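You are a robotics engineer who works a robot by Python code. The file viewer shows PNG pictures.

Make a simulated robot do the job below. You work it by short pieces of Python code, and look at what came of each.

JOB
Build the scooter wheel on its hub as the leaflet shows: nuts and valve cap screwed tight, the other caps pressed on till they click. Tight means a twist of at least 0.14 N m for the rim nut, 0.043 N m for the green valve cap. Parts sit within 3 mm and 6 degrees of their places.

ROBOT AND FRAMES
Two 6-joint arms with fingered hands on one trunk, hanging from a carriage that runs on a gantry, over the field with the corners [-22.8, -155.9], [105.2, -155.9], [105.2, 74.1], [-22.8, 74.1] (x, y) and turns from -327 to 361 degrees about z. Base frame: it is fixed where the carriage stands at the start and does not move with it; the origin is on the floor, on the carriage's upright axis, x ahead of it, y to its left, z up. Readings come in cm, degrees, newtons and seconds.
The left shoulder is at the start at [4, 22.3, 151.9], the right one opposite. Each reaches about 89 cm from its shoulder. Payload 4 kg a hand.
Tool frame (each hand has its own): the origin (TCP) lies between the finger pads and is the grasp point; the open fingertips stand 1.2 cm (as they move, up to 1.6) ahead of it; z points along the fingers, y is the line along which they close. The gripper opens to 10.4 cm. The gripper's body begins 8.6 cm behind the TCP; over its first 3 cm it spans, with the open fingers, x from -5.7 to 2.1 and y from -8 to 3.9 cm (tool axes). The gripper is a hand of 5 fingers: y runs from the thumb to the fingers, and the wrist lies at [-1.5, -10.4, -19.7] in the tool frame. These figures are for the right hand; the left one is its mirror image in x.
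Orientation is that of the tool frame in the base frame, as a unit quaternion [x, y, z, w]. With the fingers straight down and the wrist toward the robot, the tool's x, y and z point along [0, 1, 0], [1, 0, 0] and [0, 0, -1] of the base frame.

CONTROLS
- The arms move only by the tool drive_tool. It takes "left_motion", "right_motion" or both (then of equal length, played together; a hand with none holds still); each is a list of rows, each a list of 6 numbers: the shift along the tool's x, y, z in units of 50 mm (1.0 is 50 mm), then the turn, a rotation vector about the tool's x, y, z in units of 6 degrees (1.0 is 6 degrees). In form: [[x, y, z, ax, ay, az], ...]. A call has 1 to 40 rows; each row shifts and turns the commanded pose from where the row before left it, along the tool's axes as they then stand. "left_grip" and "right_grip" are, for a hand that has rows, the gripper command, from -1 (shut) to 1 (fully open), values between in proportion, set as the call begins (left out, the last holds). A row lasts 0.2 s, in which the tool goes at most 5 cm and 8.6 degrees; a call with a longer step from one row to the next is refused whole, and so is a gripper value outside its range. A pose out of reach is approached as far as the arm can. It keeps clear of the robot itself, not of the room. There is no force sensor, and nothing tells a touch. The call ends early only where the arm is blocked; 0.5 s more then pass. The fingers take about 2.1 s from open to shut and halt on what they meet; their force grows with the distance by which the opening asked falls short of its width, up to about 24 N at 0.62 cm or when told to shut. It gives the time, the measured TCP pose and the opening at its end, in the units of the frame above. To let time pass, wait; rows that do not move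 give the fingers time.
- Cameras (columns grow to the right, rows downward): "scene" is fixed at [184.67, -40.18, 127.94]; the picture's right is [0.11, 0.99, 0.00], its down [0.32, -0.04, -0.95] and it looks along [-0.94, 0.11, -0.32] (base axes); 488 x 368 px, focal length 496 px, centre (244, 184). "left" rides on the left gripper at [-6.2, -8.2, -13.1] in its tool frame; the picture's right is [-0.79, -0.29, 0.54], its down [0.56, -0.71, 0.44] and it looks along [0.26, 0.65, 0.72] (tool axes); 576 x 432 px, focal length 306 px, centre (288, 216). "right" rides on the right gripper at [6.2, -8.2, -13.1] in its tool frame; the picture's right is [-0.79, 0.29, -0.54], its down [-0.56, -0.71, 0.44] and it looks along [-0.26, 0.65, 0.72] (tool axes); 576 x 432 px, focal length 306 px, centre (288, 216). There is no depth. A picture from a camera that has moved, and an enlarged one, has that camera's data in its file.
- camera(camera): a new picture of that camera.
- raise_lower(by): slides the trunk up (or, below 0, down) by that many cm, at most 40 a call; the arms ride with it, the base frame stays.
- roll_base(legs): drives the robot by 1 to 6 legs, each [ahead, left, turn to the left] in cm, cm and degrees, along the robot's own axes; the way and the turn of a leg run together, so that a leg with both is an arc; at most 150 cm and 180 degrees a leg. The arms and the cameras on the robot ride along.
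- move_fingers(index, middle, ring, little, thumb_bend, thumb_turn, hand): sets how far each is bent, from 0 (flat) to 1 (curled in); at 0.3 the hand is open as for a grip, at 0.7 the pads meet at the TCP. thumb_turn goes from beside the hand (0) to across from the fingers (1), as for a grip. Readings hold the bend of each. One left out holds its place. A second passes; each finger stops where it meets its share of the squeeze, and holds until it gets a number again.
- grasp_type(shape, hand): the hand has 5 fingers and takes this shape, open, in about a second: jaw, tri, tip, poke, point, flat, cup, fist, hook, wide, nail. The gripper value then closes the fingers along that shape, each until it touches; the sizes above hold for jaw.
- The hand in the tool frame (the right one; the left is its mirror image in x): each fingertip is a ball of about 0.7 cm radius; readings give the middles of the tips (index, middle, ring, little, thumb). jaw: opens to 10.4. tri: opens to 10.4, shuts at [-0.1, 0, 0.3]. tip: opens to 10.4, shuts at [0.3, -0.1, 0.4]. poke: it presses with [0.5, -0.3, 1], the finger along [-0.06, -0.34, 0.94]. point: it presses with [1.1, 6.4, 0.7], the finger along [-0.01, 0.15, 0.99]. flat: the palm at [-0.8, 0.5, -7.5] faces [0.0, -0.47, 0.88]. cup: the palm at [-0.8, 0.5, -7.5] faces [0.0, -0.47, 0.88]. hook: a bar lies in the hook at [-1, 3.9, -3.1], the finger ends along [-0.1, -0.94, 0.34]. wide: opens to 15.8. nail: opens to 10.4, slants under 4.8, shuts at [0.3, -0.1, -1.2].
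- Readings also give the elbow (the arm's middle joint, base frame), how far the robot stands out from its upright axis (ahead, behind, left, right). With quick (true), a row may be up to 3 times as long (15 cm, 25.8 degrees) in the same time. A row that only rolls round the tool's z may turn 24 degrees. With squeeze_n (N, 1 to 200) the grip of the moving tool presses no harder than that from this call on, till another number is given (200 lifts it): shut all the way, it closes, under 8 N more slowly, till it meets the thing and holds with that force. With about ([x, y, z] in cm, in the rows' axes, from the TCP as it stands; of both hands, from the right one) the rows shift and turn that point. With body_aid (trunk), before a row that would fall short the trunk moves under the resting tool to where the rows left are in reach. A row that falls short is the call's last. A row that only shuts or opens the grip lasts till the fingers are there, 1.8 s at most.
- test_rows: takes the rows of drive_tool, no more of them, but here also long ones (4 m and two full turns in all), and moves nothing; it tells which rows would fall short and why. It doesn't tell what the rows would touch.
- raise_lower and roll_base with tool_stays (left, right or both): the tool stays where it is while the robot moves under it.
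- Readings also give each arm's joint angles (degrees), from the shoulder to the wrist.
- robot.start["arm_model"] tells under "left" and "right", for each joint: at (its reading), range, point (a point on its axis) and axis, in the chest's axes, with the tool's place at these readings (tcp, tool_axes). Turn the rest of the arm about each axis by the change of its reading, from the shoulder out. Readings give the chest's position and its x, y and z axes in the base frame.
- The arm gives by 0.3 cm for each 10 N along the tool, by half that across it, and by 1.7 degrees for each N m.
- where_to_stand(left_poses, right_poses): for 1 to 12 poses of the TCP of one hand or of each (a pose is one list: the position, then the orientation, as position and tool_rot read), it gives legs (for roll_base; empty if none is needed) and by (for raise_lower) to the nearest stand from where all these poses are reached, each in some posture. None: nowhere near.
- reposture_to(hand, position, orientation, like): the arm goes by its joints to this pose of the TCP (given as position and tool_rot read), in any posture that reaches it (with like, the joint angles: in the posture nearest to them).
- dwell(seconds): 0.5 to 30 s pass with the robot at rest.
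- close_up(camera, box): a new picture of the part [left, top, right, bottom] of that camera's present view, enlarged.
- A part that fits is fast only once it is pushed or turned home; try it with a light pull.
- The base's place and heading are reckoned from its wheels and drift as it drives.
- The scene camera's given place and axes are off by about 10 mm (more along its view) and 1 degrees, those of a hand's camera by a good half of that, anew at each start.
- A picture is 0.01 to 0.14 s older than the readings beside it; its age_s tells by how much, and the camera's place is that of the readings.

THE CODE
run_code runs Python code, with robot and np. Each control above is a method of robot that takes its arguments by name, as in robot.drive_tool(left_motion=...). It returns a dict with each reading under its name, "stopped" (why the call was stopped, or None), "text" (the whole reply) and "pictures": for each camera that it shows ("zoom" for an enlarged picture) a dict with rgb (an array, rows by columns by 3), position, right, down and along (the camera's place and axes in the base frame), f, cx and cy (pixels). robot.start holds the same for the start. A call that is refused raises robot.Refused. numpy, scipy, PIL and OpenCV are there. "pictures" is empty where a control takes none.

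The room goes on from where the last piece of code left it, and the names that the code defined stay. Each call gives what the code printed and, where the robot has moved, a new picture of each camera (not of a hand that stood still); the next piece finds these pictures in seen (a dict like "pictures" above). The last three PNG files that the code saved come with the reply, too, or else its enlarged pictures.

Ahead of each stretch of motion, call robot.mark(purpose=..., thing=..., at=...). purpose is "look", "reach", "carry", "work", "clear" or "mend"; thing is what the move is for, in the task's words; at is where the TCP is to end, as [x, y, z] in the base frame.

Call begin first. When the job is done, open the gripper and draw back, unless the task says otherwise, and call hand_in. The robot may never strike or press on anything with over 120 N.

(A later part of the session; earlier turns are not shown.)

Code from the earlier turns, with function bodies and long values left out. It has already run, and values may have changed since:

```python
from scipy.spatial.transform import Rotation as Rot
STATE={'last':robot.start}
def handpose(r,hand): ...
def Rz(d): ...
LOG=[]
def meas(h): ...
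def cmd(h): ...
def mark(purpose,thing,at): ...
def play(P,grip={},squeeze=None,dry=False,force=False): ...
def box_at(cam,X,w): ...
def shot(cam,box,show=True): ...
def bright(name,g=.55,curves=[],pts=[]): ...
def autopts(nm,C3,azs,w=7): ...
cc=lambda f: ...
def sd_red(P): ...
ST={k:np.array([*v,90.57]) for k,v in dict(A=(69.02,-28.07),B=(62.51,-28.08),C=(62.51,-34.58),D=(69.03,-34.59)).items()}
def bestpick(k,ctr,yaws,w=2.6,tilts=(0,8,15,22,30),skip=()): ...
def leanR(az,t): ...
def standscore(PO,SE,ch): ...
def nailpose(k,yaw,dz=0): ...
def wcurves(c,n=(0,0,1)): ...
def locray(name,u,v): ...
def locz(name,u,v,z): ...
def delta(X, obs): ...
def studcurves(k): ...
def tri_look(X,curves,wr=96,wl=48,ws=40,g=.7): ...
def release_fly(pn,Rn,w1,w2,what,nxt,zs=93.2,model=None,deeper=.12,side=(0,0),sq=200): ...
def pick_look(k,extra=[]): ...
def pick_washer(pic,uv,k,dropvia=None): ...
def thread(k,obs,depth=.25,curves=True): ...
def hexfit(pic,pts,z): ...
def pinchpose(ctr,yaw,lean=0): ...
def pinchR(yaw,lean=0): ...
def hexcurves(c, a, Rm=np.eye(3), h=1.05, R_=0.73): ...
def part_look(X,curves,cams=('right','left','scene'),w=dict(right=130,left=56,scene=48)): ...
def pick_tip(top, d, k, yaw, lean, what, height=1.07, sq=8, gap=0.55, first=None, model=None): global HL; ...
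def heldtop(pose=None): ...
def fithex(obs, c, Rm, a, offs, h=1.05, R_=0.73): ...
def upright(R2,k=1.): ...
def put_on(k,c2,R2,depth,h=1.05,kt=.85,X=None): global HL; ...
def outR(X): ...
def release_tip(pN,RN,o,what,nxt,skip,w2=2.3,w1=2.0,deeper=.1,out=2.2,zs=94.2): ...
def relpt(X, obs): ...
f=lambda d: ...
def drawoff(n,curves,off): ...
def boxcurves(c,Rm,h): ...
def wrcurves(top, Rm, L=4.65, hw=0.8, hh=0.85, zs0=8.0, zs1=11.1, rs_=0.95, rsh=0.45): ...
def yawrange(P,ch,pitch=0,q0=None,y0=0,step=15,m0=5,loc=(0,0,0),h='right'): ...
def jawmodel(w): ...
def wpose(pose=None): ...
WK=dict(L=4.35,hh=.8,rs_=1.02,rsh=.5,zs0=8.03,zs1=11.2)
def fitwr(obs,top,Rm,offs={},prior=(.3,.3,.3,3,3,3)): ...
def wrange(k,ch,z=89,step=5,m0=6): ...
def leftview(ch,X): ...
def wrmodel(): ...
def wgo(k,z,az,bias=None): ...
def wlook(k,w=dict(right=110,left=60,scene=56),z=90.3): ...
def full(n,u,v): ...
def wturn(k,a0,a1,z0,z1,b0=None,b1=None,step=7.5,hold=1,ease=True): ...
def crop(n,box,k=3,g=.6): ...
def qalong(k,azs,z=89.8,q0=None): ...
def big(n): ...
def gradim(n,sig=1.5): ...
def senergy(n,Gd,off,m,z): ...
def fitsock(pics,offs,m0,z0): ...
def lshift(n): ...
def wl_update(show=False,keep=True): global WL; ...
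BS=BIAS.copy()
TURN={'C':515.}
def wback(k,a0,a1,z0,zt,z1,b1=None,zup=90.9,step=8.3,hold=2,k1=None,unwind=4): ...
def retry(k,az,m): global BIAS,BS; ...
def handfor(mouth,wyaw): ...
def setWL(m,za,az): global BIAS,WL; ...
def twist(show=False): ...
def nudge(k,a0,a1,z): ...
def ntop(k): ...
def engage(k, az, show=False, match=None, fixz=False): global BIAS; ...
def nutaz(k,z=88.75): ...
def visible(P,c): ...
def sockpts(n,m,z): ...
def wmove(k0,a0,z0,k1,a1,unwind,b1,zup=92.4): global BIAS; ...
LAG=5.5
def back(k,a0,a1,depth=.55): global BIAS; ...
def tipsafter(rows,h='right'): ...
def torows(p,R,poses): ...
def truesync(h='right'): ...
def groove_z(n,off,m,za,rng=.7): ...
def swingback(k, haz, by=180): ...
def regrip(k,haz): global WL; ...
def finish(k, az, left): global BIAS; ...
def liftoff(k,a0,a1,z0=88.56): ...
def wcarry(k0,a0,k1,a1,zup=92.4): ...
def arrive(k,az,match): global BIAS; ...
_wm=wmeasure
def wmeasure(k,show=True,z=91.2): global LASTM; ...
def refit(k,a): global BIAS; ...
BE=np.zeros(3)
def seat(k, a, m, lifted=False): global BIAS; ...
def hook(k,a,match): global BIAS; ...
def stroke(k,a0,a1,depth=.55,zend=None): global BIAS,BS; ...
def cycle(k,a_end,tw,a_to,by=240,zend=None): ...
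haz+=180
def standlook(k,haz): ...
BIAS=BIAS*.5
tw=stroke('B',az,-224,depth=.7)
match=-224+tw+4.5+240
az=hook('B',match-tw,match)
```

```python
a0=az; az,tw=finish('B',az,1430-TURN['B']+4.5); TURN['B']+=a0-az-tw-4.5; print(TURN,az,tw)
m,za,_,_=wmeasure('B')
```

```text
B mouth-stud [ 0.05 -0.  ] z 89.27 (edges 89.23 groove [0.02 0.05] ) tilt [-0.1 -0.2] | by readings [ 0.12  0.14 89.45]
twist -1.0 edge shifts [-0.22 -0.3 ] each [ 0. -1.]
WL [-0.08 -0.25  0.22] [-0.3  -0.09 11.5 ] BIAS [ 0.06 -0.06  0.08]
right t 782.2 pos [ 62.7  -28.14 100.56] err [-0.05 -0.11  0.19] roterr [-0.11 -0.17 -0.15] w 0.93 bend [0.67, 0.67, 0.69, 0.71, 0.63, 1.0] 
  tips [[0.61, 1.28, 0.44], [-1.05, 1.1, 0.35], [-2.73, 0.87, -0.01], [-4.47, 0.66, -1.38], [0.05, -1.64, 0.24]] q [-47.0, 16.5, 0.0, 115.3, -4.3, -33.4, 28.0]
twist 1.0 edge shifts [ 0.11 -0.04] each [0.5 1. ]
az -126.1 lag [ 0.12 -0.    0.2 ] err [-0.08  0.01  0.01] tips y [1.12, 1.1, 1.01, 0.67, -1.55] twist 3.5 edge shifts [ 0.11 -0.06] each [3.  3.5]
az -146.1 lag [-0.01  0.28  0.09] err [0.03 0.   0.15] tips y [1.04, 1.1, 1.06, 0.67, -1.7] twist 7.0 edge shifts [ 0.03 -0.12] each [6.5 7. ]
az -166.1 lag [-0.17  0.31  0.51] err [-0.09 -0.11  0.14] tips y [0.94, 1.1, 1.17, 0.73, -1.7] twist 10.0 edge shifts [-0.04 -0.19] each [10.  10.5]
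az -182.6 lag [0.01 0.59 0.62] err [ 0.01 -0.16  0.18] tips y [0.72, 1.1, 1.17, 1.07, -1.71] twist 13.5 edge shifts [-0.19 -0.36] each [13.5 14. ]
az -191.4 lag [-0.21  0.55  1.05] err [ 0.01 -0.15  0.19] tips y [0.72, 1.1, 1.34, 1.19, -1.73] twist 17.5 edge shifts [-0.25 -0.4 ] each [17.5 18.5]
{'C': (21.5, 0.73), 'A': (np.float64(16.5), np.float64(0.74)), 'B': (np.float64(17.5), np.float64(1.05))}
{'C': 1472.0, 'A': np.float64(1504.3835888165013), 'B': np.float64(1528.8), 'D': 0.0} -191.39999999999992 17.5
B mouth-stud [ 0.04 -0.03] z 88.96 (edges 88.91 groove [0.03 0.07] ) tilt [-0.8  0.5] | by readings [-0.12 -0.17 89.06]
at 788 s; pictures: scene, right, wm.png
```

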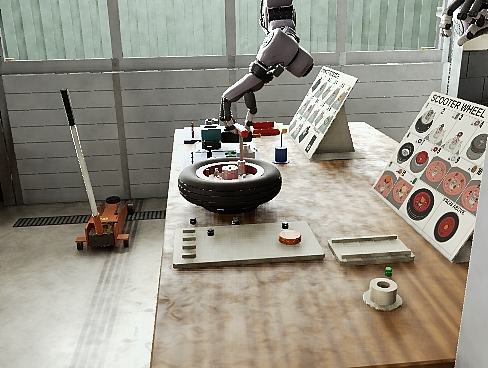

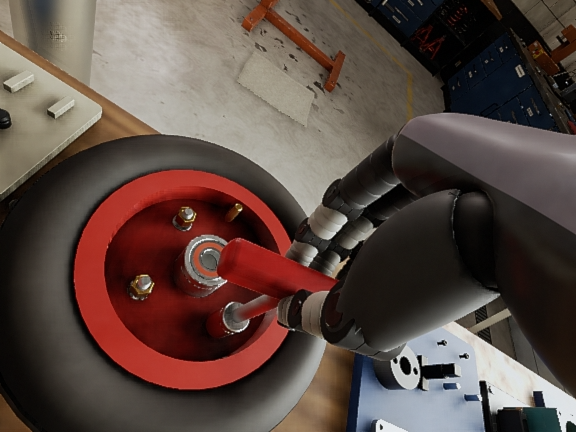

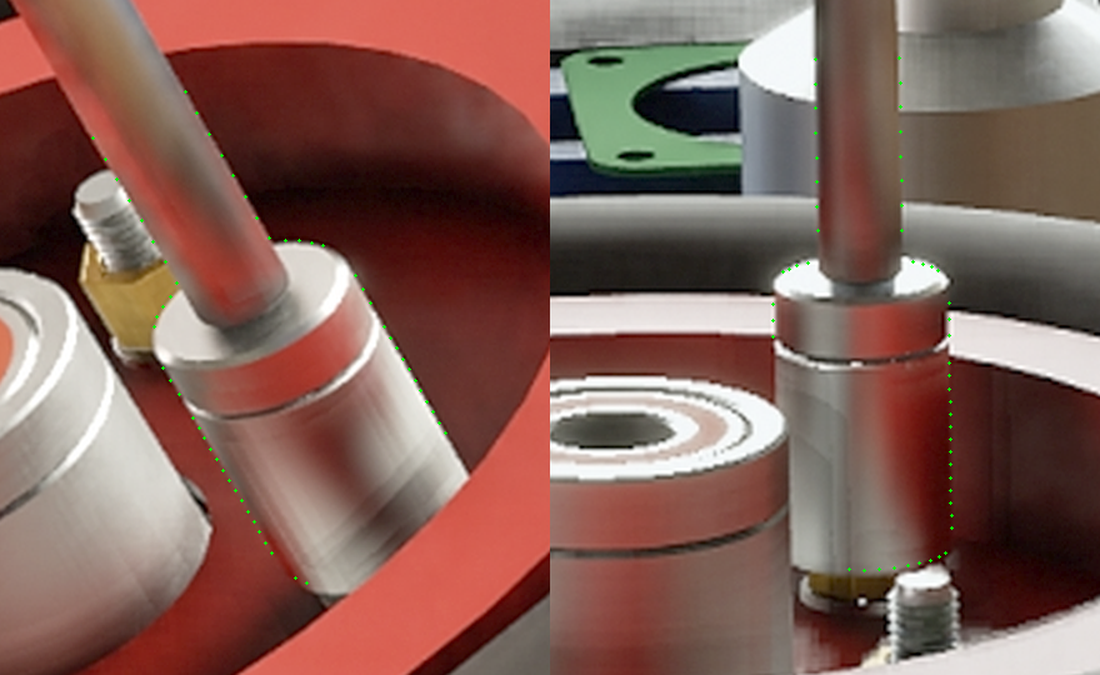

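```python
play({'right':[wgo('B',z,az+d) for z,d in((88.95,6),(88.95,13),(88.9,19),(88.7,21),(88.6,21))]})
haz=az+21+twist(); print(haz); swingback('B',haz); haz+=180; standlook('B',haz)
```

```text
twist 2.0 edge shifts [0.11 0.02] each [2.  2.5]
-168.39999999999992
right t 797.4 pos [ 62.01 -28.1  102.43] err [-0.06 -0.04  0.04] roterr [-0.02  0.11  0.14] w 4.54 bend [0.53, 0.52, 0.52, 0.52, 0.52, 1.0] 
  tips [[0.79, 2.95, 0.36], [-1.01, 3.0, 0.41], [-2.84, 3.01, 0.11], [-5.0, 3.05, -1.19], [0.06, -3.06, 0.26]] q [-28.0, 42.1, 0.0, 112.5, 74.4, -82.4, -97.3]
at 797 s; pictures: scene, right, Sx488.png, Rx489.png
```

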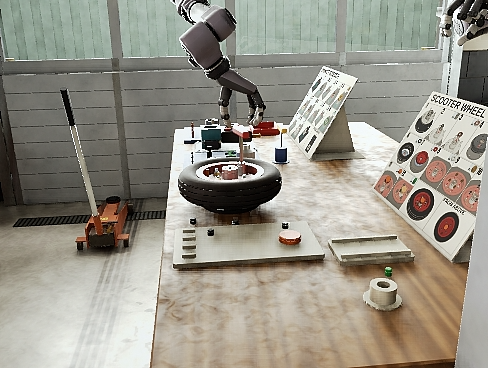

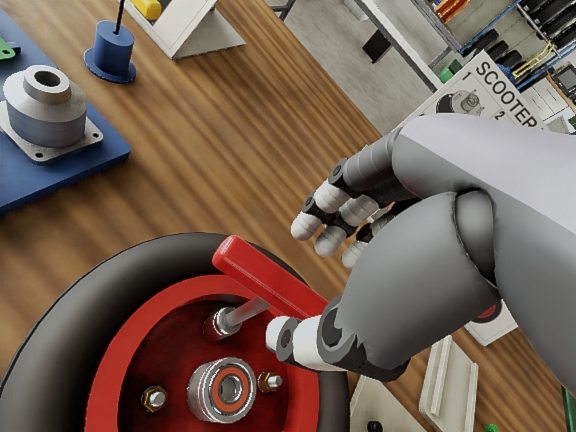

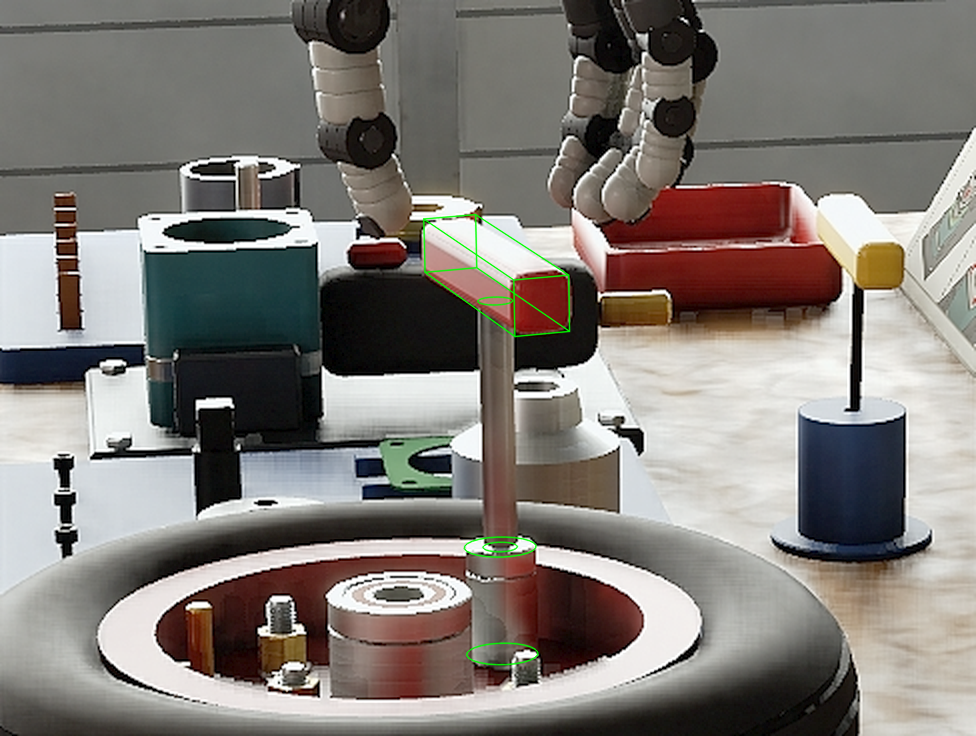

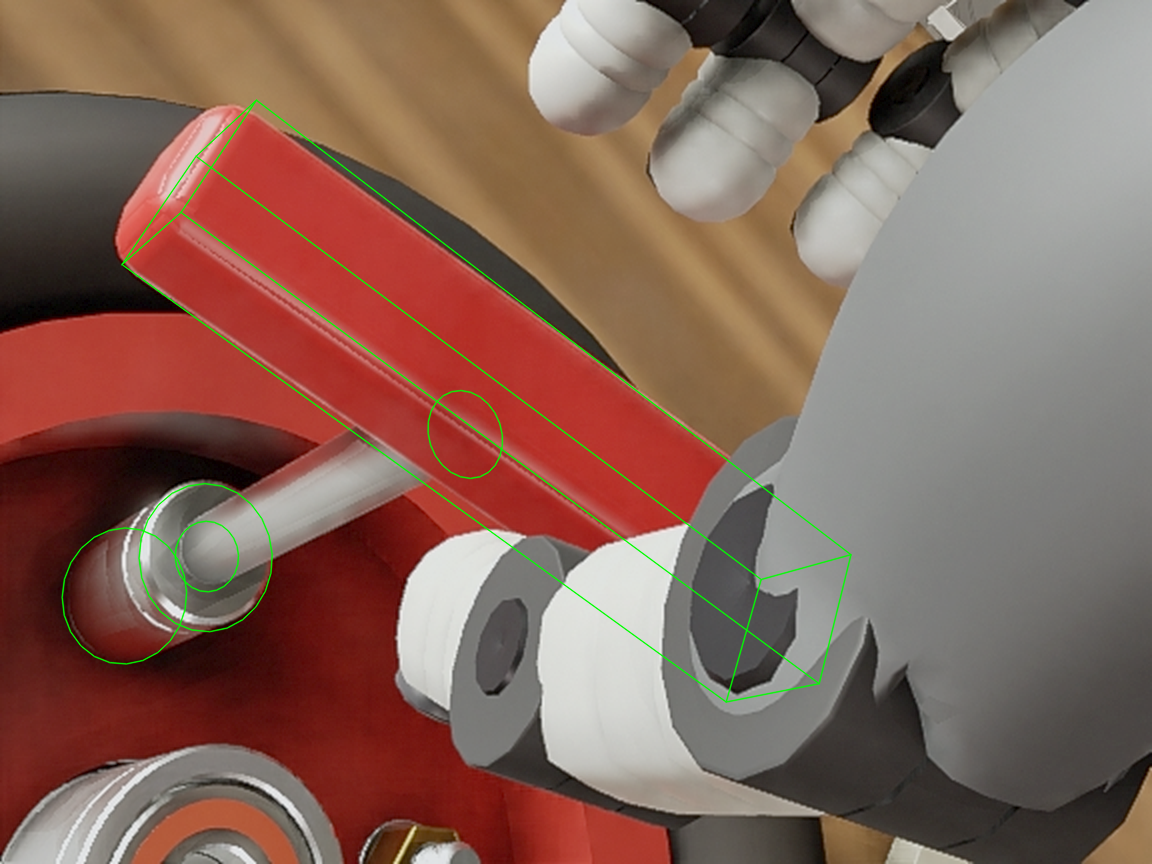

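```python
az=regrip('B',haz+2); BIAS=np.zeros(3); mark('carry','wrench',wgo('D',91,11.6)[0])
m,za=liftoff('B',az,14.5); wcarry('B',14.5,'D',11.6,zup=92.6)
mark('work','nut',wgo('D',89.6,11.6)[0])
az=arrive('D',11.6,11.6)
```

```text
right t 801.3 pos [ 61.93 -28.12 100.  ] err [-0.14 -0.04  0.11] roterr [ 0.09  0.13 -0.12] w 0.72 bend [0.67, 0.68, 0.7, 0.71, 0.63, 1.0] 
  tips [[0.59, 1.14, 0.39], [-0.97, 0.97, 0.4], [-2.73, 0.79, -0.01], [-4.43, 0.52, -1.19], [-0.04, -1.71, 0.29]] q [-25.1, 36.9, 0.0, 107.4, 70.4, -86.0, -102.5]
twist -0.5 edge shifts [-0.39 -0.43] each [ 0.5 -0.5]
B mouth-stud [ 0.05 -0.01] z 88.59 (edges 88.59 groove [-0.03  0.03] ) tilt [-0.7 -1.5] | by readings [-0.15 -0.07 88.67]
WL [-0.37 -0.41  0.16] [-0.61 -0.2  11.44] BIAS [-0.17 -0.03  0.11]
az 12.97702570900286
B mouth-stud [-0.09 -0.02] z 90.81 (edges 90.74 groove [0.06 0.07] ) tilt [-0.3 -0.6] | by readings [-0.12  0.1  90.8 ]
width 0.68
[(0.93, 's', 'post')]
right t 806.7 pos [ 68.53 -34.38 102.51] err [-0.   -0.08  0.07] roterr [ 0.02 -0.24  0.12] w 0.71 bend [0.67, 0.68, 0.7, 0.71, 0.63, 1.0] 
  tips [[0.55, 0.99, 0.29], [-1.05, 1.0, 0.44], [-2.57, 0.82, -0.03], [-4.43, 0.52, -1.19], [-0.16, -1.71, 0.31]] q [-13.4, 42.5, 0.0, 97.2, 76.4, -91.2, -103.8]
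D mouth-stud [-0.09 -0.23] z 91.07 (edges 90.98 groove [0.08 0.1 ] ) tilt [0.2 0.4] | by readings [ 0.04 -0.07 91.07]
twist -1.0 edge shifts [ 0.03 -0.1 ] each [-1.  -0.5]
D mouth-stud [0.06 0.02] z 90.62 (edges 90.56 groove [0.04 0.09] ) tilt [0.1 0.3] | by readings [-0.02  0.22 90.63]
D mouth-stud [-0.13 -0.03] z 90.31 (edges 90.25 groove [0.05 0.07] ) tilt [0.1 0.1] | by readings [-0.07  0.14 90.32]
D mouth-stud [0.13 0.06] z 90.27 (edges 90.22 groove [0.05 0.06] ) tilt [0.2 0.3] | by readings [ 0.16  0.22 90.28]
D mouth-stud [-0.03 -0.05] z 90.35 (edges 90.29 groove [0.06 0.06] ) tilt [0.1 0.2] | by readings [ 0.06  0.23 90.28]
D mouth-stud [-0.    0.07] z 90.19 (edges 90.11 groove [0.07 0.09] ) tilt [ 0.4 -0.1] | by readings [ 0.    0.21 90.21]
again
D mouth-stud [-0.05 -0.05] z 90.35 (edges 90.28 groove [0.06 0.07] ) tilt [0.4 0.2] | by readings [ 0.1   0.21 90.42]
D mouth-stud [ 0.05 -0.04] z 89.9 (edges 89.8 groove [0.08 0.12] ) tilt [0.4 0.3] | by readings [ 0.06  0.17 89.92]
twist -2.0 edge shifts [ 0.02 -0.1 ] each [-2.  -1.5]
WL [-0.41 -0.55  0.18] [-0.54 -0.39 11.46] BIAS [-0.06 -0.04  0.1 ]
at 813 s; pictures: scene, right, wm.png
```

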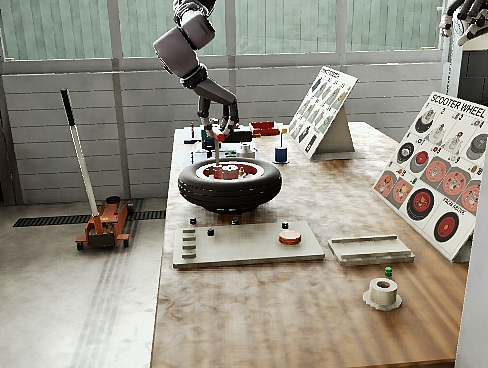

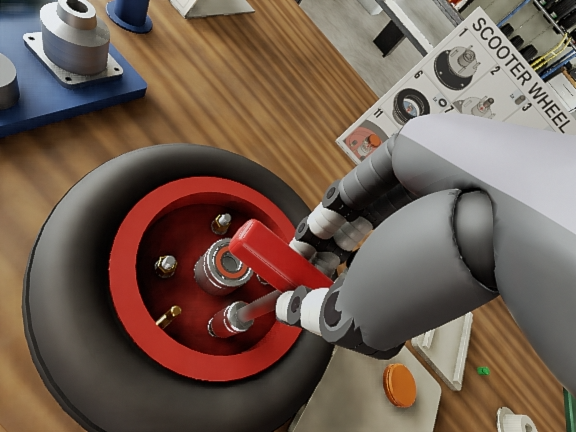

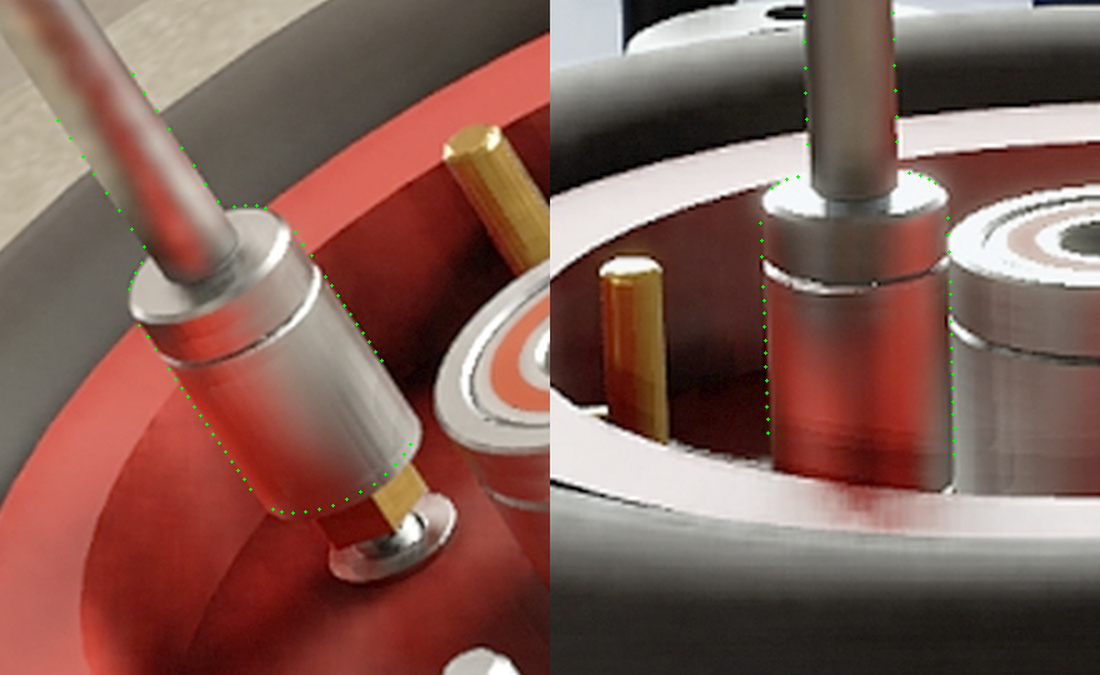

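```python
def seat(k,a,m,lifted=False):
    global BIAS
    zt=ntop(k)+.05; d=m[:2]-ST[k][:2]; b0=BIAS.copy(); nd=np.linalg.norm(d); BIAS=BIAS+np.r_[d,0]*(.75 if nd>.17 else .55)
    P=([] if lifted else [wgo(k,zt+.1,a,b0),wgo(k,zt+.25,a)])+[wgo(k,zt+.2,a),wgo(k,zt+.1,a),wgo(k,zt+.1,a)]
    play({'right':P})
    for i in range(2):
        m=wmeasure(k)[0]; d=m[:2]-ST[k][:2]; BIAS=BIAS+np.r_[d,0]*.5
        if np.linalg.norm(d)<.13 or i==1: break
        play({'right':[wgo(k,zt+.08,a)]*2})
    play({'right':[wgo(k,z,a) for z in(zt,zt-.08,zt-.16,zt-.33,zt-.33)]}); m=wmeasure(k)[0]
    return m[2]<zt-.13,m
tw=stroke('D',az,-222)
for i in range(2): tw=cycle('D',-222,tw,-222)
```

```text
stroke D 227.1 lag [ 0.13  0.02 -0.03] err [ 0.04  0.09 -0.06] tips y [1.01, 0.83, 0.82, 0.51, -1.78] twist 1.5 edge shifts [0.39 0.24] each [2.5 1. ]
right t 827.7 pos [ 68.4  -34.25 101.88] err [-0.02  0.03 -0.  ] roterr [ 0.04 -0.07  0.07] w 0.62 bend [0.68, 0.69, 0.7, 0.71, 0.63, 1.0] 
  tips [[0.58, 1.05, 0.36], [-1.0, 0.83, 0.39], [-2.53, 0.68, 0.05], [-4.38, 0.53, -1.27], [0.03, -1.78, 0.35]] q [-9.3, 37.7, 0.0, 94.7, 69.5, -101.1, -115.0]
D mouth-stud [0.01 0.11] z 90.47 (edges 90.39 groove [0.06 0.09] ) tilt [-0.1 -0.5] | by readings [ 0.04  0.06 90.42]
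twist 2.0 edge shifts [0.14 0.03] each [2. 2.]
D mouth-stud [ 0.   -0.04] z 90.19 (edges 90.1 groove [0.07 0.1 ] ) tilt [-0.3 -0.4] | by readings [ 0.03 -0.09 90.16]
D mouth-stud [ 0.05 -0.01] z 89.67 (edges 89.6 groove [0.06 0.08] ) tilt [-0.5 -0.4] | by readings [ 0.09 -0.06 89.76]
stroke D 465.6 lag [ 0.5   0.02 -0.02] err [-0.12 -0.15 -0.02] tips y [1.05, 0.83, 0.77, 0.41, -1.76] twist 2.5 edge shifts [ 0.11 -0.01] each [3.5 2.5]
right t 844.2 pos [ 68.45 -34.34 101.86] err [ 0.03 -0.02  0.06] roterr [ 0.29 -0.12  0.04] w 0.62 bend [0.67, 0.68, 0.7, 0.71, 0.63, 1.0] 
  tips [[0.58, 1.05, 0.36], [-1.0, 0.83, 0.39], [-2.78, 0.77, -0.02], [-4.38, 0.41, -1.25], [-0.02, -1.76, 0.31]] q [-9.2, 37.8, 0.0, 94.3, 69.8, -101.0, -115.2]
D mouth-stud [ 0.06 -0.03] z 90.36 (edges 90.34 groove [0.01 0.02] ) tilt [-0.2 -1.2] | by readings [ 0.1   0.02 90.4 ]
twist 2.0 edge shifts [0.09 0.  ] each [2.  2.5]
D mouth-stud [-0.07 -0.03] z 90.06 (edges 90.02 groove [0.03 0.04] ) tilt [-0.3 -1.4] | by readings [-0.12 -0.02 90.17]
D mouth-stud [-0.06 -0.22] z 90.02 (edges 89.93 groove [0.08 0.11] ) tilt [0.5 0.5] | by readings [ 0.14 -0.08 90.07]
again
D mouth-stud [ 0.05 -0.02] z 89.93 (edges 89.81 groove [0.1  0.13] ) tilt [-0.4  1. ] | by readings [ 0.14  0.33 89.92]
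D mouth-stud [ 0.06 -0.03] z 89.59 (edges 89.49 groove [0.09 0.11] ) tilt [-0.3  1. ] | by readings [ 0.06  0.22 89.54]
stroke D 705.1 lag [ 0.17  0.13 -0.28] err [-0.06 -0.04  0.08] tips y [1.05, 0.83, 0.77, 0.41, -1.76] twist 3.0 edge shifts [0.15 0.05] each [3.5 2.5]
at 855 s; pictures: scene, right, wm.png
```

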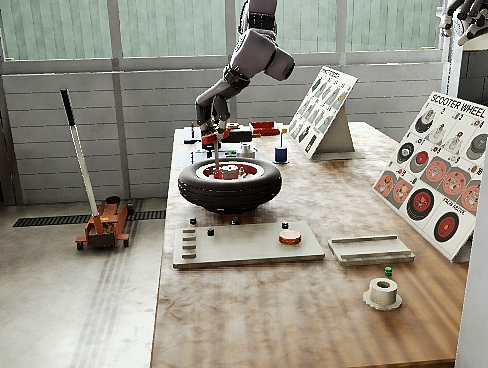

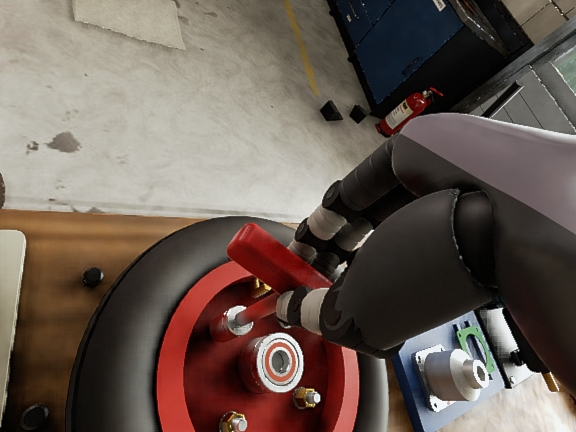

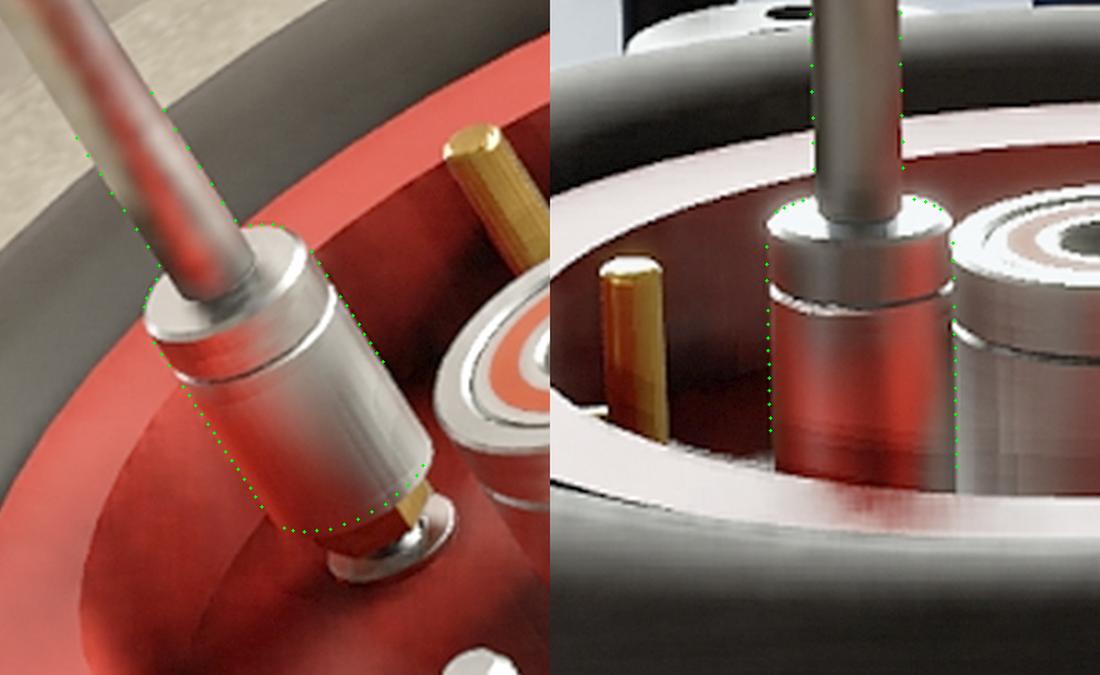

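```python
MB={'D':np.array([.055,-.02,.03])}
def wmeasure(k,show=True,z=91.2):
    global LASTM
    r=_wm(k,show,z); LASTM=(r[0]-MB.get(k,0),)+r[1:]; return LASTM
BS=BS+[-.03,.0,0]
tw=cycle('D',-222,tw,-222)
tw=cycle('D',-222,tw,-226,zend=88.75)
m,za,_,_=wmeasure('D')
```

```text
right t 862.8 pos [ 68.34 -34.14 101.72] err [-0.13 -0.03  0.  ] roterr [0.12 0.07 0.04] w 0.68 bend [0.68, 0.69, 0.7, 0.71, 0.63, 1.0] 
  tips [[0.58, 1.05, 0.36], [-1.0, 0.83, 0.39], [-2.62, 0.74, 0.09], [-4.38, 0.41, -1.25], [0.1, -1.69, 0.29]] q [-9.2, 37.2, 0.0, 94.7, 69.0, -101.3, -114.9]
D mouth-stud [-0.09 -0.07] z 90.21 (edges 90.15 groove [0.06 0.06] ) tilt [0.1 1. ] | by readings [-0.05  0.19 90.26]
twist 0.5 edge shifts [ 0.05 -0.04] each [0.5 0.5]
D mouth-stud [ 0.07 -0.06] z 89.87 (edges 89.78 groove [0.07 0.11] ) tilt [-0.   1.1] | by readings [ 0.08  0.26 90.06]
D mouth-stud [ 0.06 -0.03] z 89.45 (edges 89.44 groove [-0.02  0.03] ) tilt [0.4 0.8] | by readings [ 0.21  0.21 89.62]
twist 1.0 edge shifts [ 0.02 -0.07] each [1. 1.]
WL [-0.27 -0.54  0.39] [-0.24 -0.47 11.67] BIAS [ 0.05 -0.02  0.09]
stroke D 947.6 lag [ 0.16  0.16 -0.15] err [-0.01 -0.07  0.04] tips y [1.02, 0.83, 0.74, 0.41, -1.69] twist 0.5 edge shifts [0.2  0.06] each [0.5 0.5]
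right t 879.5 pos [ 68.38 -34.3  101.79] err [-0.09 -0.07 -0.05] roterr [-0.08  0.08 -0.09] w 0.57 bend [0.67, 0.68, 0.7, 0.71, 0.63, 1.0] 
  tips [[0.59, 1.02, 0.48], [-1.0, 0.83, 0.39], [-2.68, 0.78, 0.04], [-4.38, 0.41, -1.25], [-0.01, -1.69, 0.23]] q [-9.6, 38.3, 0.0, 94.3, 71.0, -100.0, -114.9]
D mouth-stud [ 0.18 -0.23] z 90.17 (edges 89.86 groove [0.3  0.33] ) tilt [-1.1  1.2] | by readings [-0.15 -0.07 90.12]
twist 2.0 edge shifts [0.14 0.  ] each [2. 1.]
D mouth-stud [ 0.13 -0.09] z 89.92 (edges 89.87 groove [0.04 0.06] ) tilt [-1.  1.] | by readings [-0.1   0.03 89.95]
D mouth-stud [ 0.08 -0.06] z 89.49 (edges 89.5 groove [-0.04  0.01] ) tilt [-1.   1.2] | by readings [-0.3   0.13 89.54]
twist 2.0 edge shifts [ 0.06 -0.04] each [2.  1.5]
WL [-0.37 -0.54  0.48] [-0.45 -0.77 11.75] BIAS [-0.13 -0.08  0.1 ]
stroke D 1191.1 lag [ 0.08 -0.1   0.16] err [-0.24  0.    0.13] tips y [0.96, 0.83, 0.78, 0.41, -1.69] twist 0.0 edge shifts [0.18 0.03] each [0.5 0. ]
D mouth-stud [ 0.07 -0.01] z 88.82 (edges 88.83 groove [-0.03  0.  ] ) tilt [-0.4 -1.3] | by readings [-0.22  0.02 88.83]
at 889 s; pictures: scene, right, wm.png
```

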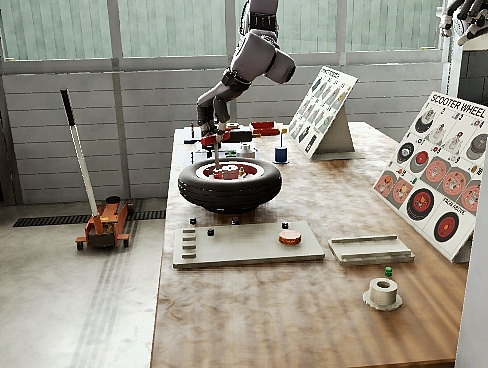

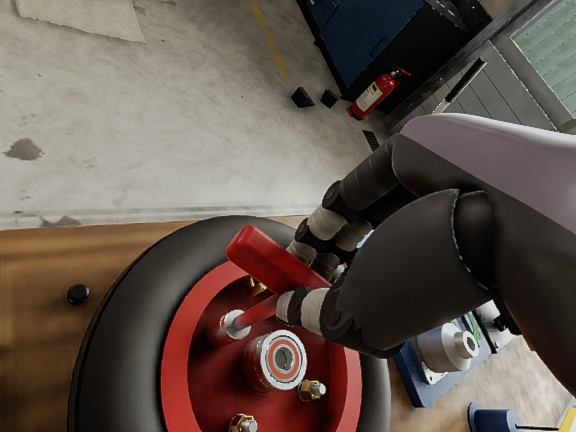

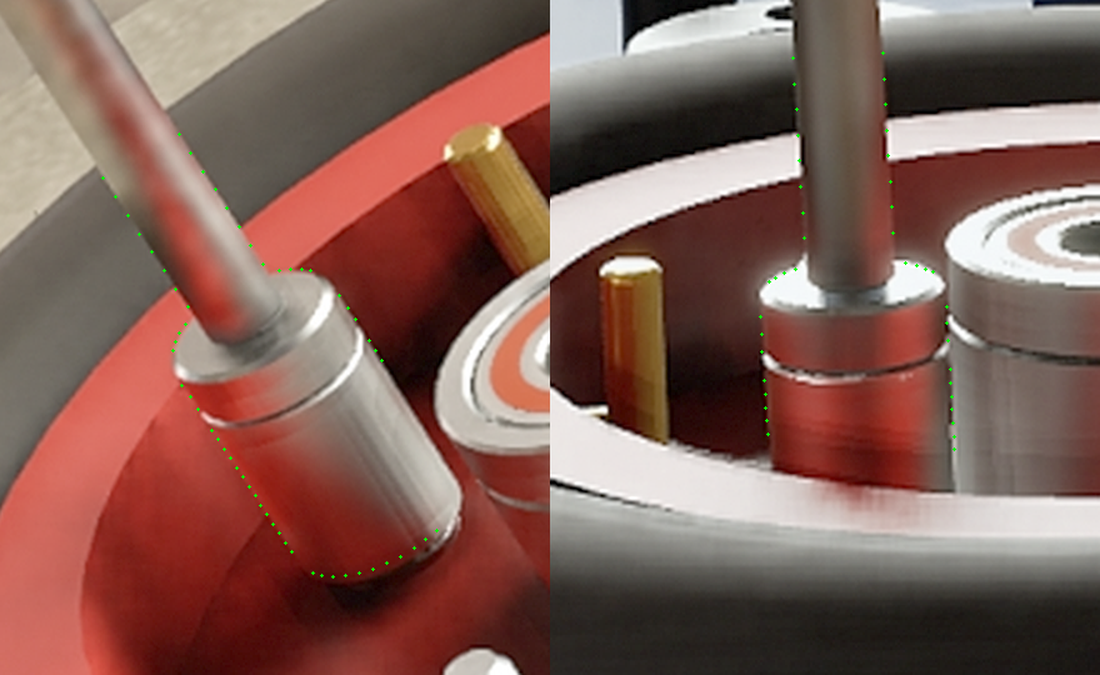

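```python
play({'right':[wgo('D',88.57,-224)]})
twD=tw; haz=-226+tw+1; swingback('D',haz); haz+=180; standlook('D',haz)
```

```text
right t 897.0 pos [ 68.79 -34.2  102.38] err [-0.    0.02 -0.01] roterr [ 0.07 -0.15 -0.15] w 4.43 bend [0.52, 0.53, 0.52, 0.52, 0.53, 1.0] 
  tips [[0.79, 2.97, 0.45], [-1.0, 3.0, 0.42], [-2.96, 2.92, 0.04], [-4.86, 3.04, -1.23], [0.0, -3.08, 0.34]] q [-36.6, 53.9, 0.0, 108.9, 77.6, -37.8, -53.8]
at 897 s; pictures: scene, right, Sx554.png, Rx555.png
```

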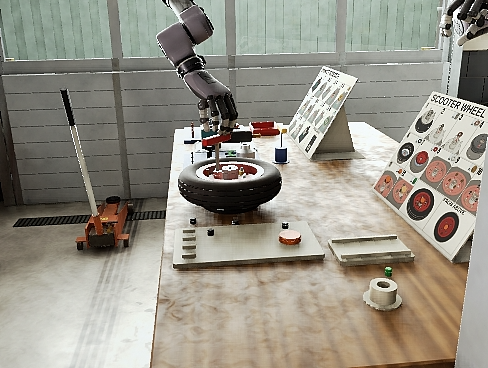

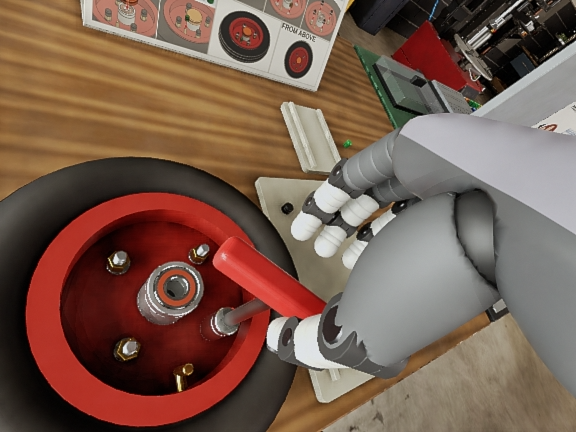

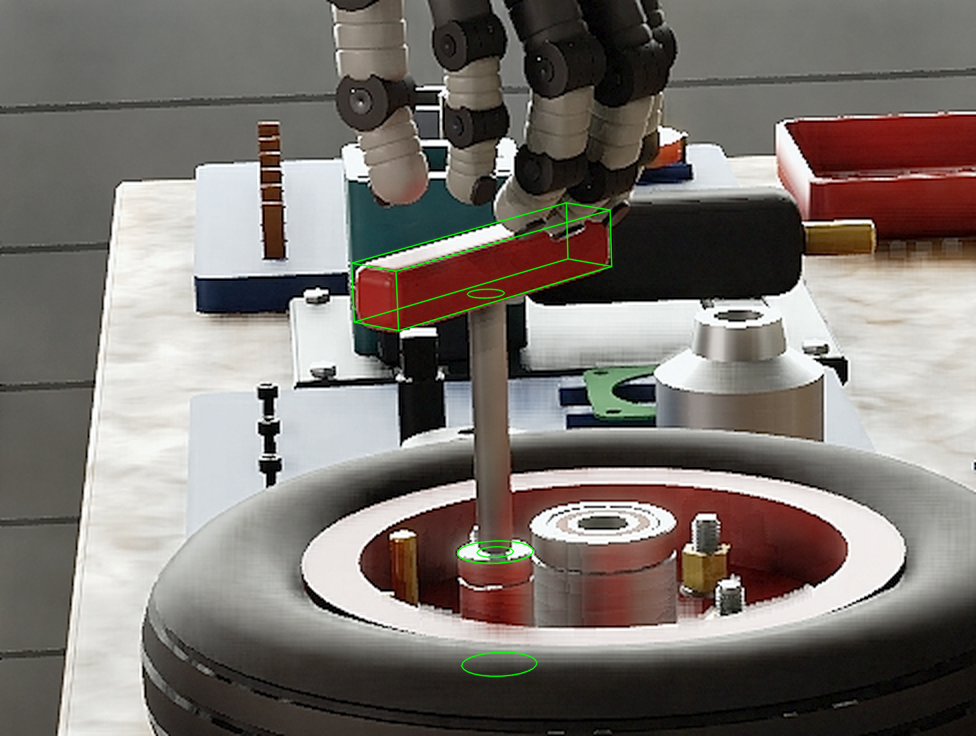

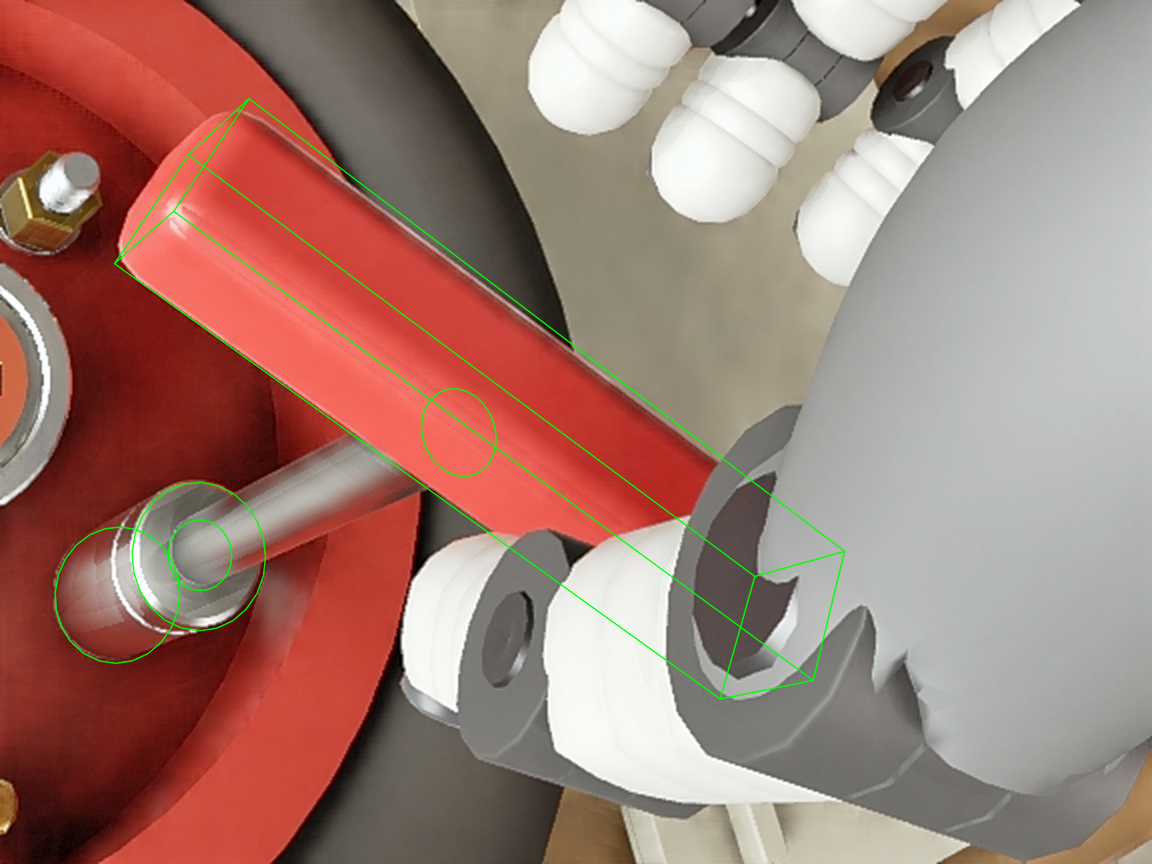

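```python
az=regrip('D',haz)
TURN['D']+=LAG+((-226+twD+180)-az); BIAS=BIAS*.5
mark('work','nut',wgo('D',89,-140)[0])
tw=stroke('D',az,-224,depth=.7)
match=-224+tw+4.5+240; back('D',-224,match-tw,.7); az=hook('D',match-tw,match); print(TURN,az)
a0=az; az,tw=finish('D',az,1430-TURN['D']+4.5); TURN['D']+=a0-az-tw-4.5; print(TURN,az,tw)
m,za,_,_=wmeasure('D')
```

```text
right t 900.8 pos [ 68.79 -34.15 100.02] err [-0.    0.07  0.13] roterr [-0.04 -0.11 -0.41] w 0.99 bend [0.65, 0.66, 0.67, 0.7, 0.65, 1.0] 
  tips [[0.68, 1.41, 0.41], [-1.0, 1.24, 0.42], [-2.75, 1.05, 0.1], [-4.44, 0.9, -1.24], [-0.08, -1.45, 0.24]] q [-32.7, 47.9, 0.0, 104.3, 76.4, -41.8, -58.5]
twist -0.5 edge shifts [ 0.09 -0.03] each [-1.  -0.5]
D mouth-stud [ 0.06 -0.03] z 88.6 (edges 88.6 groove [-0.02  0.02] ) tilt [0.7 0.3] | by readings [-0.02  0.02 88.69]
WL [-0.52 -0.08  0.18] [-0.44 -0.21 11.46] BIAS [0.01 0.06 0.13]
az -45.905584583978545
stroke D 1369.1 lag [-0.15 -0.13  0.16] err [-0.16 -0.05 -0.01] tips y [1.23, 1.24, 1.11, 0.84, -1.45] twist 0.0 edge shifts [ 0.09 -0.04] each [0.5 0. ]
right t 913.8 pos [ 68.57 -34.84 101.51] err [ 0.08 -0.06  0.04] roterr [-0.04 -0.07 -0.04] w 0.95 bend [0.65, 0.66, 0.68, 0.7, 0.65, 1.0] 
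  tips [[0.71, 1.37, 0.4], [-1.0, 1.24, 0.42], [-2.66, 1.11, -0.02], [-4.42, 0.84, -1.24], [-0.08, -1.45, 0.24]] q [-9.6, 39.5, 0.0, 92.2, 73.7, -97.7, -114.3]
D mouth-stud [-0.02 -0.19] z 90.09 (edges 90.0 groove [0.08 0.11] ) tilt [-0.  -0.3] | by readings [ 0.09 -0.1  90.05]
twist 0.0 edge shifts [ 0.02 -0.1 ] each [-0.5  0. ]
D mouth-stud [0.06 0.03] z 89.76 (edges 89.78 groove [-0.03 -0.01] ) tilt [-0.5 -0.2] | by readings [-0.03  0.13 89.65]
D mouth-stud [ 0.07 -0.  ] z 89.33 (edges 89.33 groove [-0.03  0.03] ) tilt [-0.3 -0.3] | by readings [-0.18  0.15 89.26]
{'C': 1472.0, 'A': np.float64(1504.3835888165013), 'B': np.float64(1528.8), 'D': np.float64(1369.1)} 20.5
D mouth-stud [ 0.07 -0.  ] z 89.33 (edges 89.33 groove [-0.03  0.03] ) tilt [-0.3 -0.3] | by readings [-0.18  0.15 89.26]
twist 0.0 edge shifts [-0.01 -0.15] each [ 0.  -0.5]
WL [-0.53 -0.33  0.14] [-0.56 -0.42 11.42] BIAS [-0.23  0.08 -0.02]
right t 919.9 pos [ 69.22 -34.03 100.46] err [ 0.02 -0.03  0.07] roterr [0.33 0.05 0.42] w 0.95 bend [0.65, 0.66, 0.68, 0.7, 0.65, 1.0] 
  tips [[0.74, 1.32, 0.34], [-0.99, 1.31, 0.45], [-2.66, 1.11, -0.02], [-4.56, 0.95, -1.29], [-0.08, -1.45, 0.24]] q [-38.8, 40.4, 0.0, 109.3, 42.7, -29.8, -13.4]
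twist 1.0 edge shifts [0.18 0.06] each [1.5 0.5]
az -94.9 lag [ 0.25 -0.14  0.04] err [-0.05  0.05  0.13] tips y [1.32, 1.31, 1.21, 0.93, -1.41] twist 4.0 edge shifts [0.21 0.11] each [4.5 4. ]
az -114.9 lag [0.03 0.2  0.58] err [-0.12 -0.02  0.15] tips y [1.27, 1.31, 1.32, 1.14, -1.48] twist 7.0 edge shifts [0.14 0.02] each [7.5 7. ]
az -134.9 lag [0.1  0.28 0.47] err [-0.11  0.03 -0.01] tips y [1.15, 1.31, 1.57, 1.3, -1.56] twist 12.0 edge shifts [0.2  0.08] each [13. 12.]
az -147.0 lag [0.02 0.32 1.  ] err [-0.1   0.13  0.06] tips y [1.0, 1.31, 1.61, 1.56, -1.57] twist 15.0 edge shifts [0.2  0.06] each [15.5 15. ]
az -154.0 lag [-0.16  0.24  1.23] err [-0.06  0.1   0.12] tips y [1.0, 1.31, 1.61, 1.56, -1.57] twist 16.0 edge shifts [ 0.12 -0.03] each [16. 16.]
az -161.0 lag [-0.1   0.11  1.36] err [-0.18  0.01  0.16] tips y [1.0, 1.31, 1.61, 1.56, -1.57] twist 17.5 edge shifts [0.14 0.  ] each [17.  17.5]
{'C': (21.5, 0.73), 'A': (np.float64(16.5), np.float64(0.74)), 'B': (np.float64(17.5), np.float64(1.05)), 'D': (np.float64(17.5), np.float64(1.36))}
{'C': 1472.0, 'A': np.float64(1504.3835888165013), 'B': np.float64(1528.8), 'D': np.float64(1528.6)} -161.00000000000009 17.5
D mouth-stud [ 0.07 -0.02] z 88.99 (edges 89.01 groove [-0.02 -0.01] ) tilt [ 0.5 -0.8] | by readings [-0.13 -0.05 89.13]
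at 926 s; pictures: scene, right, wm.png
```

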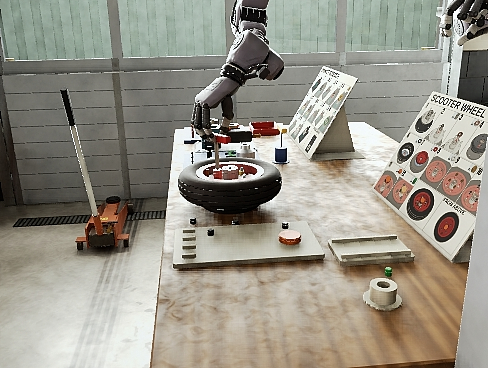

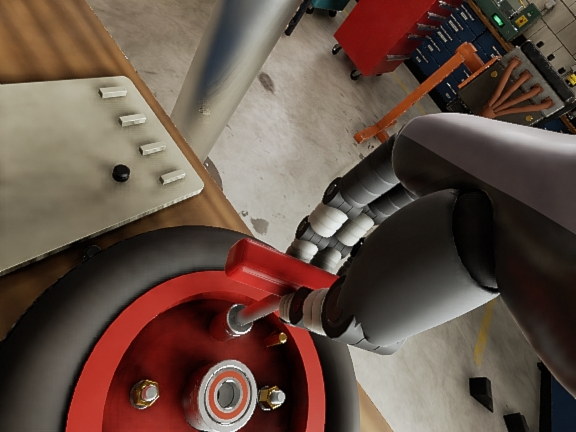

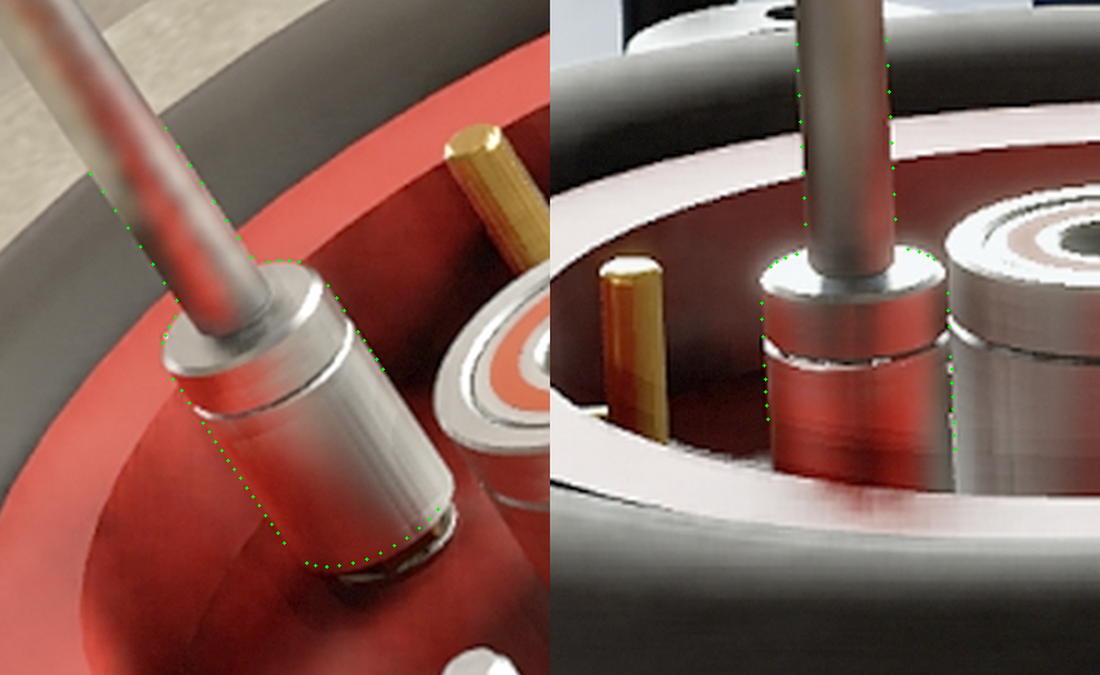

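```python
import inspect
print(len(LOG)); print(LOG[-1].keys())
def hy(r):
    p,R_=handpose(r,'right'); return p,np.degrees(np.arctan2(R_[1,1],R_[0,1]))
rows=[]
for i,r in enumerate(LOG):
    if 'right_grip_width' not in r: continue
    p,y=hy(r); rows.append((i,r['clock'],p.round(1),round(y,1),r['right_grip_width']))
# find the wrench pick
for x in rows:
    if x[2][0]>105 and x[1]>300: print(x)
```

```text
366
dict_keys(['stopped', 'clock', 'left_position', 'left_tool_rot', 'left_grip_width', 'left_shape', 'left_bend', 'left_fingertips', 'left_joint angles', 'left_elbow', 'right_position', 'right_tool_rot', 'right_grip_width', 'right_shape', 'right_bend', 'right_fingertips', 'right_joint angles', 'right_elbow', "right joints allow a turn about the tool's z of", 'trunk travel left (down, up)', 'robot x, y, heading', 'stands out', 'chest position', 'chest axes'])
(191, 401.3, array([114.8,  -9.6, 100.4]), np.float64(89.8), 10.39)
(192, 403.9, array([114.8,  -9.8,  93.8]), np.float64(89.8), 3.19)
(193, 405.7, array([114.8,  -9.7,  94. ]), np.float64(89.8), 0.95)
(194, 407.8, array([114.8, -10. , 106. ]), np.float64(89.8), 0.9)
at 926 s; pictures: none, as the robot has not moved
```

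```python
wz=0.;par=None;prev=None
wrap=lambda a:(a+180)%360-180
for x in rows:
    if x[0]<192: continue
    held=x[4]<1.6
    if held:
        if par is None:
            e0=wrap(x[3]-90-wz); par=0 if abs(e0)<90 else 180
            print(x[0],x[1],'GRIP yaw',x[3],'prev hand',prev[3],'prev w',prev[4],'wrench was',round(wz),'par',par,'err',round(wrap(x[3]-90+par-wz)))
        wz=wrap(x[3]-90+par)
    else:
        if par is not None: print(x[0],x[1],'  open; wrench at',round(wz),'hand',x[3],'w',x[4])
        par=None
    prev=x
print(wz,par)
```

```text
193 405.7 GRIP yaw 89.8 prev hand 89.8 prev w 3.19 wrench was 0 par 0 err 0
219 506.9   open; wrench at 30 hand 91.7 w 4.51
221 511.0 GRIP yaw 88.5 prev hand 88.4 prev w 4.51 wrench was 30 par 0 err -32
260 625.9   open; wrench at 144 hand 55.6 w 4.58
262 629.8 GRIP yaw 55.4 prev hand 55.4 prev w 4.58 wrench was 144 par 180 err 1
275 663.7   open; wrench at 164 hand -18.4 w 4.47
277 667.5 GRIP yaw -18.2 prev hand -18.2 prev w 4.47 wrench was 164 par 0 err 88
302 757.9   open; wrench at 140 hand 50.7 w 4.56
304 761.9 GRIP yaw 50.7 prev hand 50.7 prev w 4.56 wrench was 140 par 180 err 0
319 797.4   open; wrench at 17 hand 106.9 w 4.54
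321 801.3 GRIP yaw 108.6 prev hand 108.6 prev w 4.54 wrench was 17 par 0 err 2
351 897.0   open; wrench at 141 hand 50.0 w 4.43
353 900.8 GRIP yaw 49.8 prev hand 50.0 prev w 4.43 wrench was 141 par 180 err -1
25.900000000000006 180
at 926 s; pictures: none, as the robot has not moved
```

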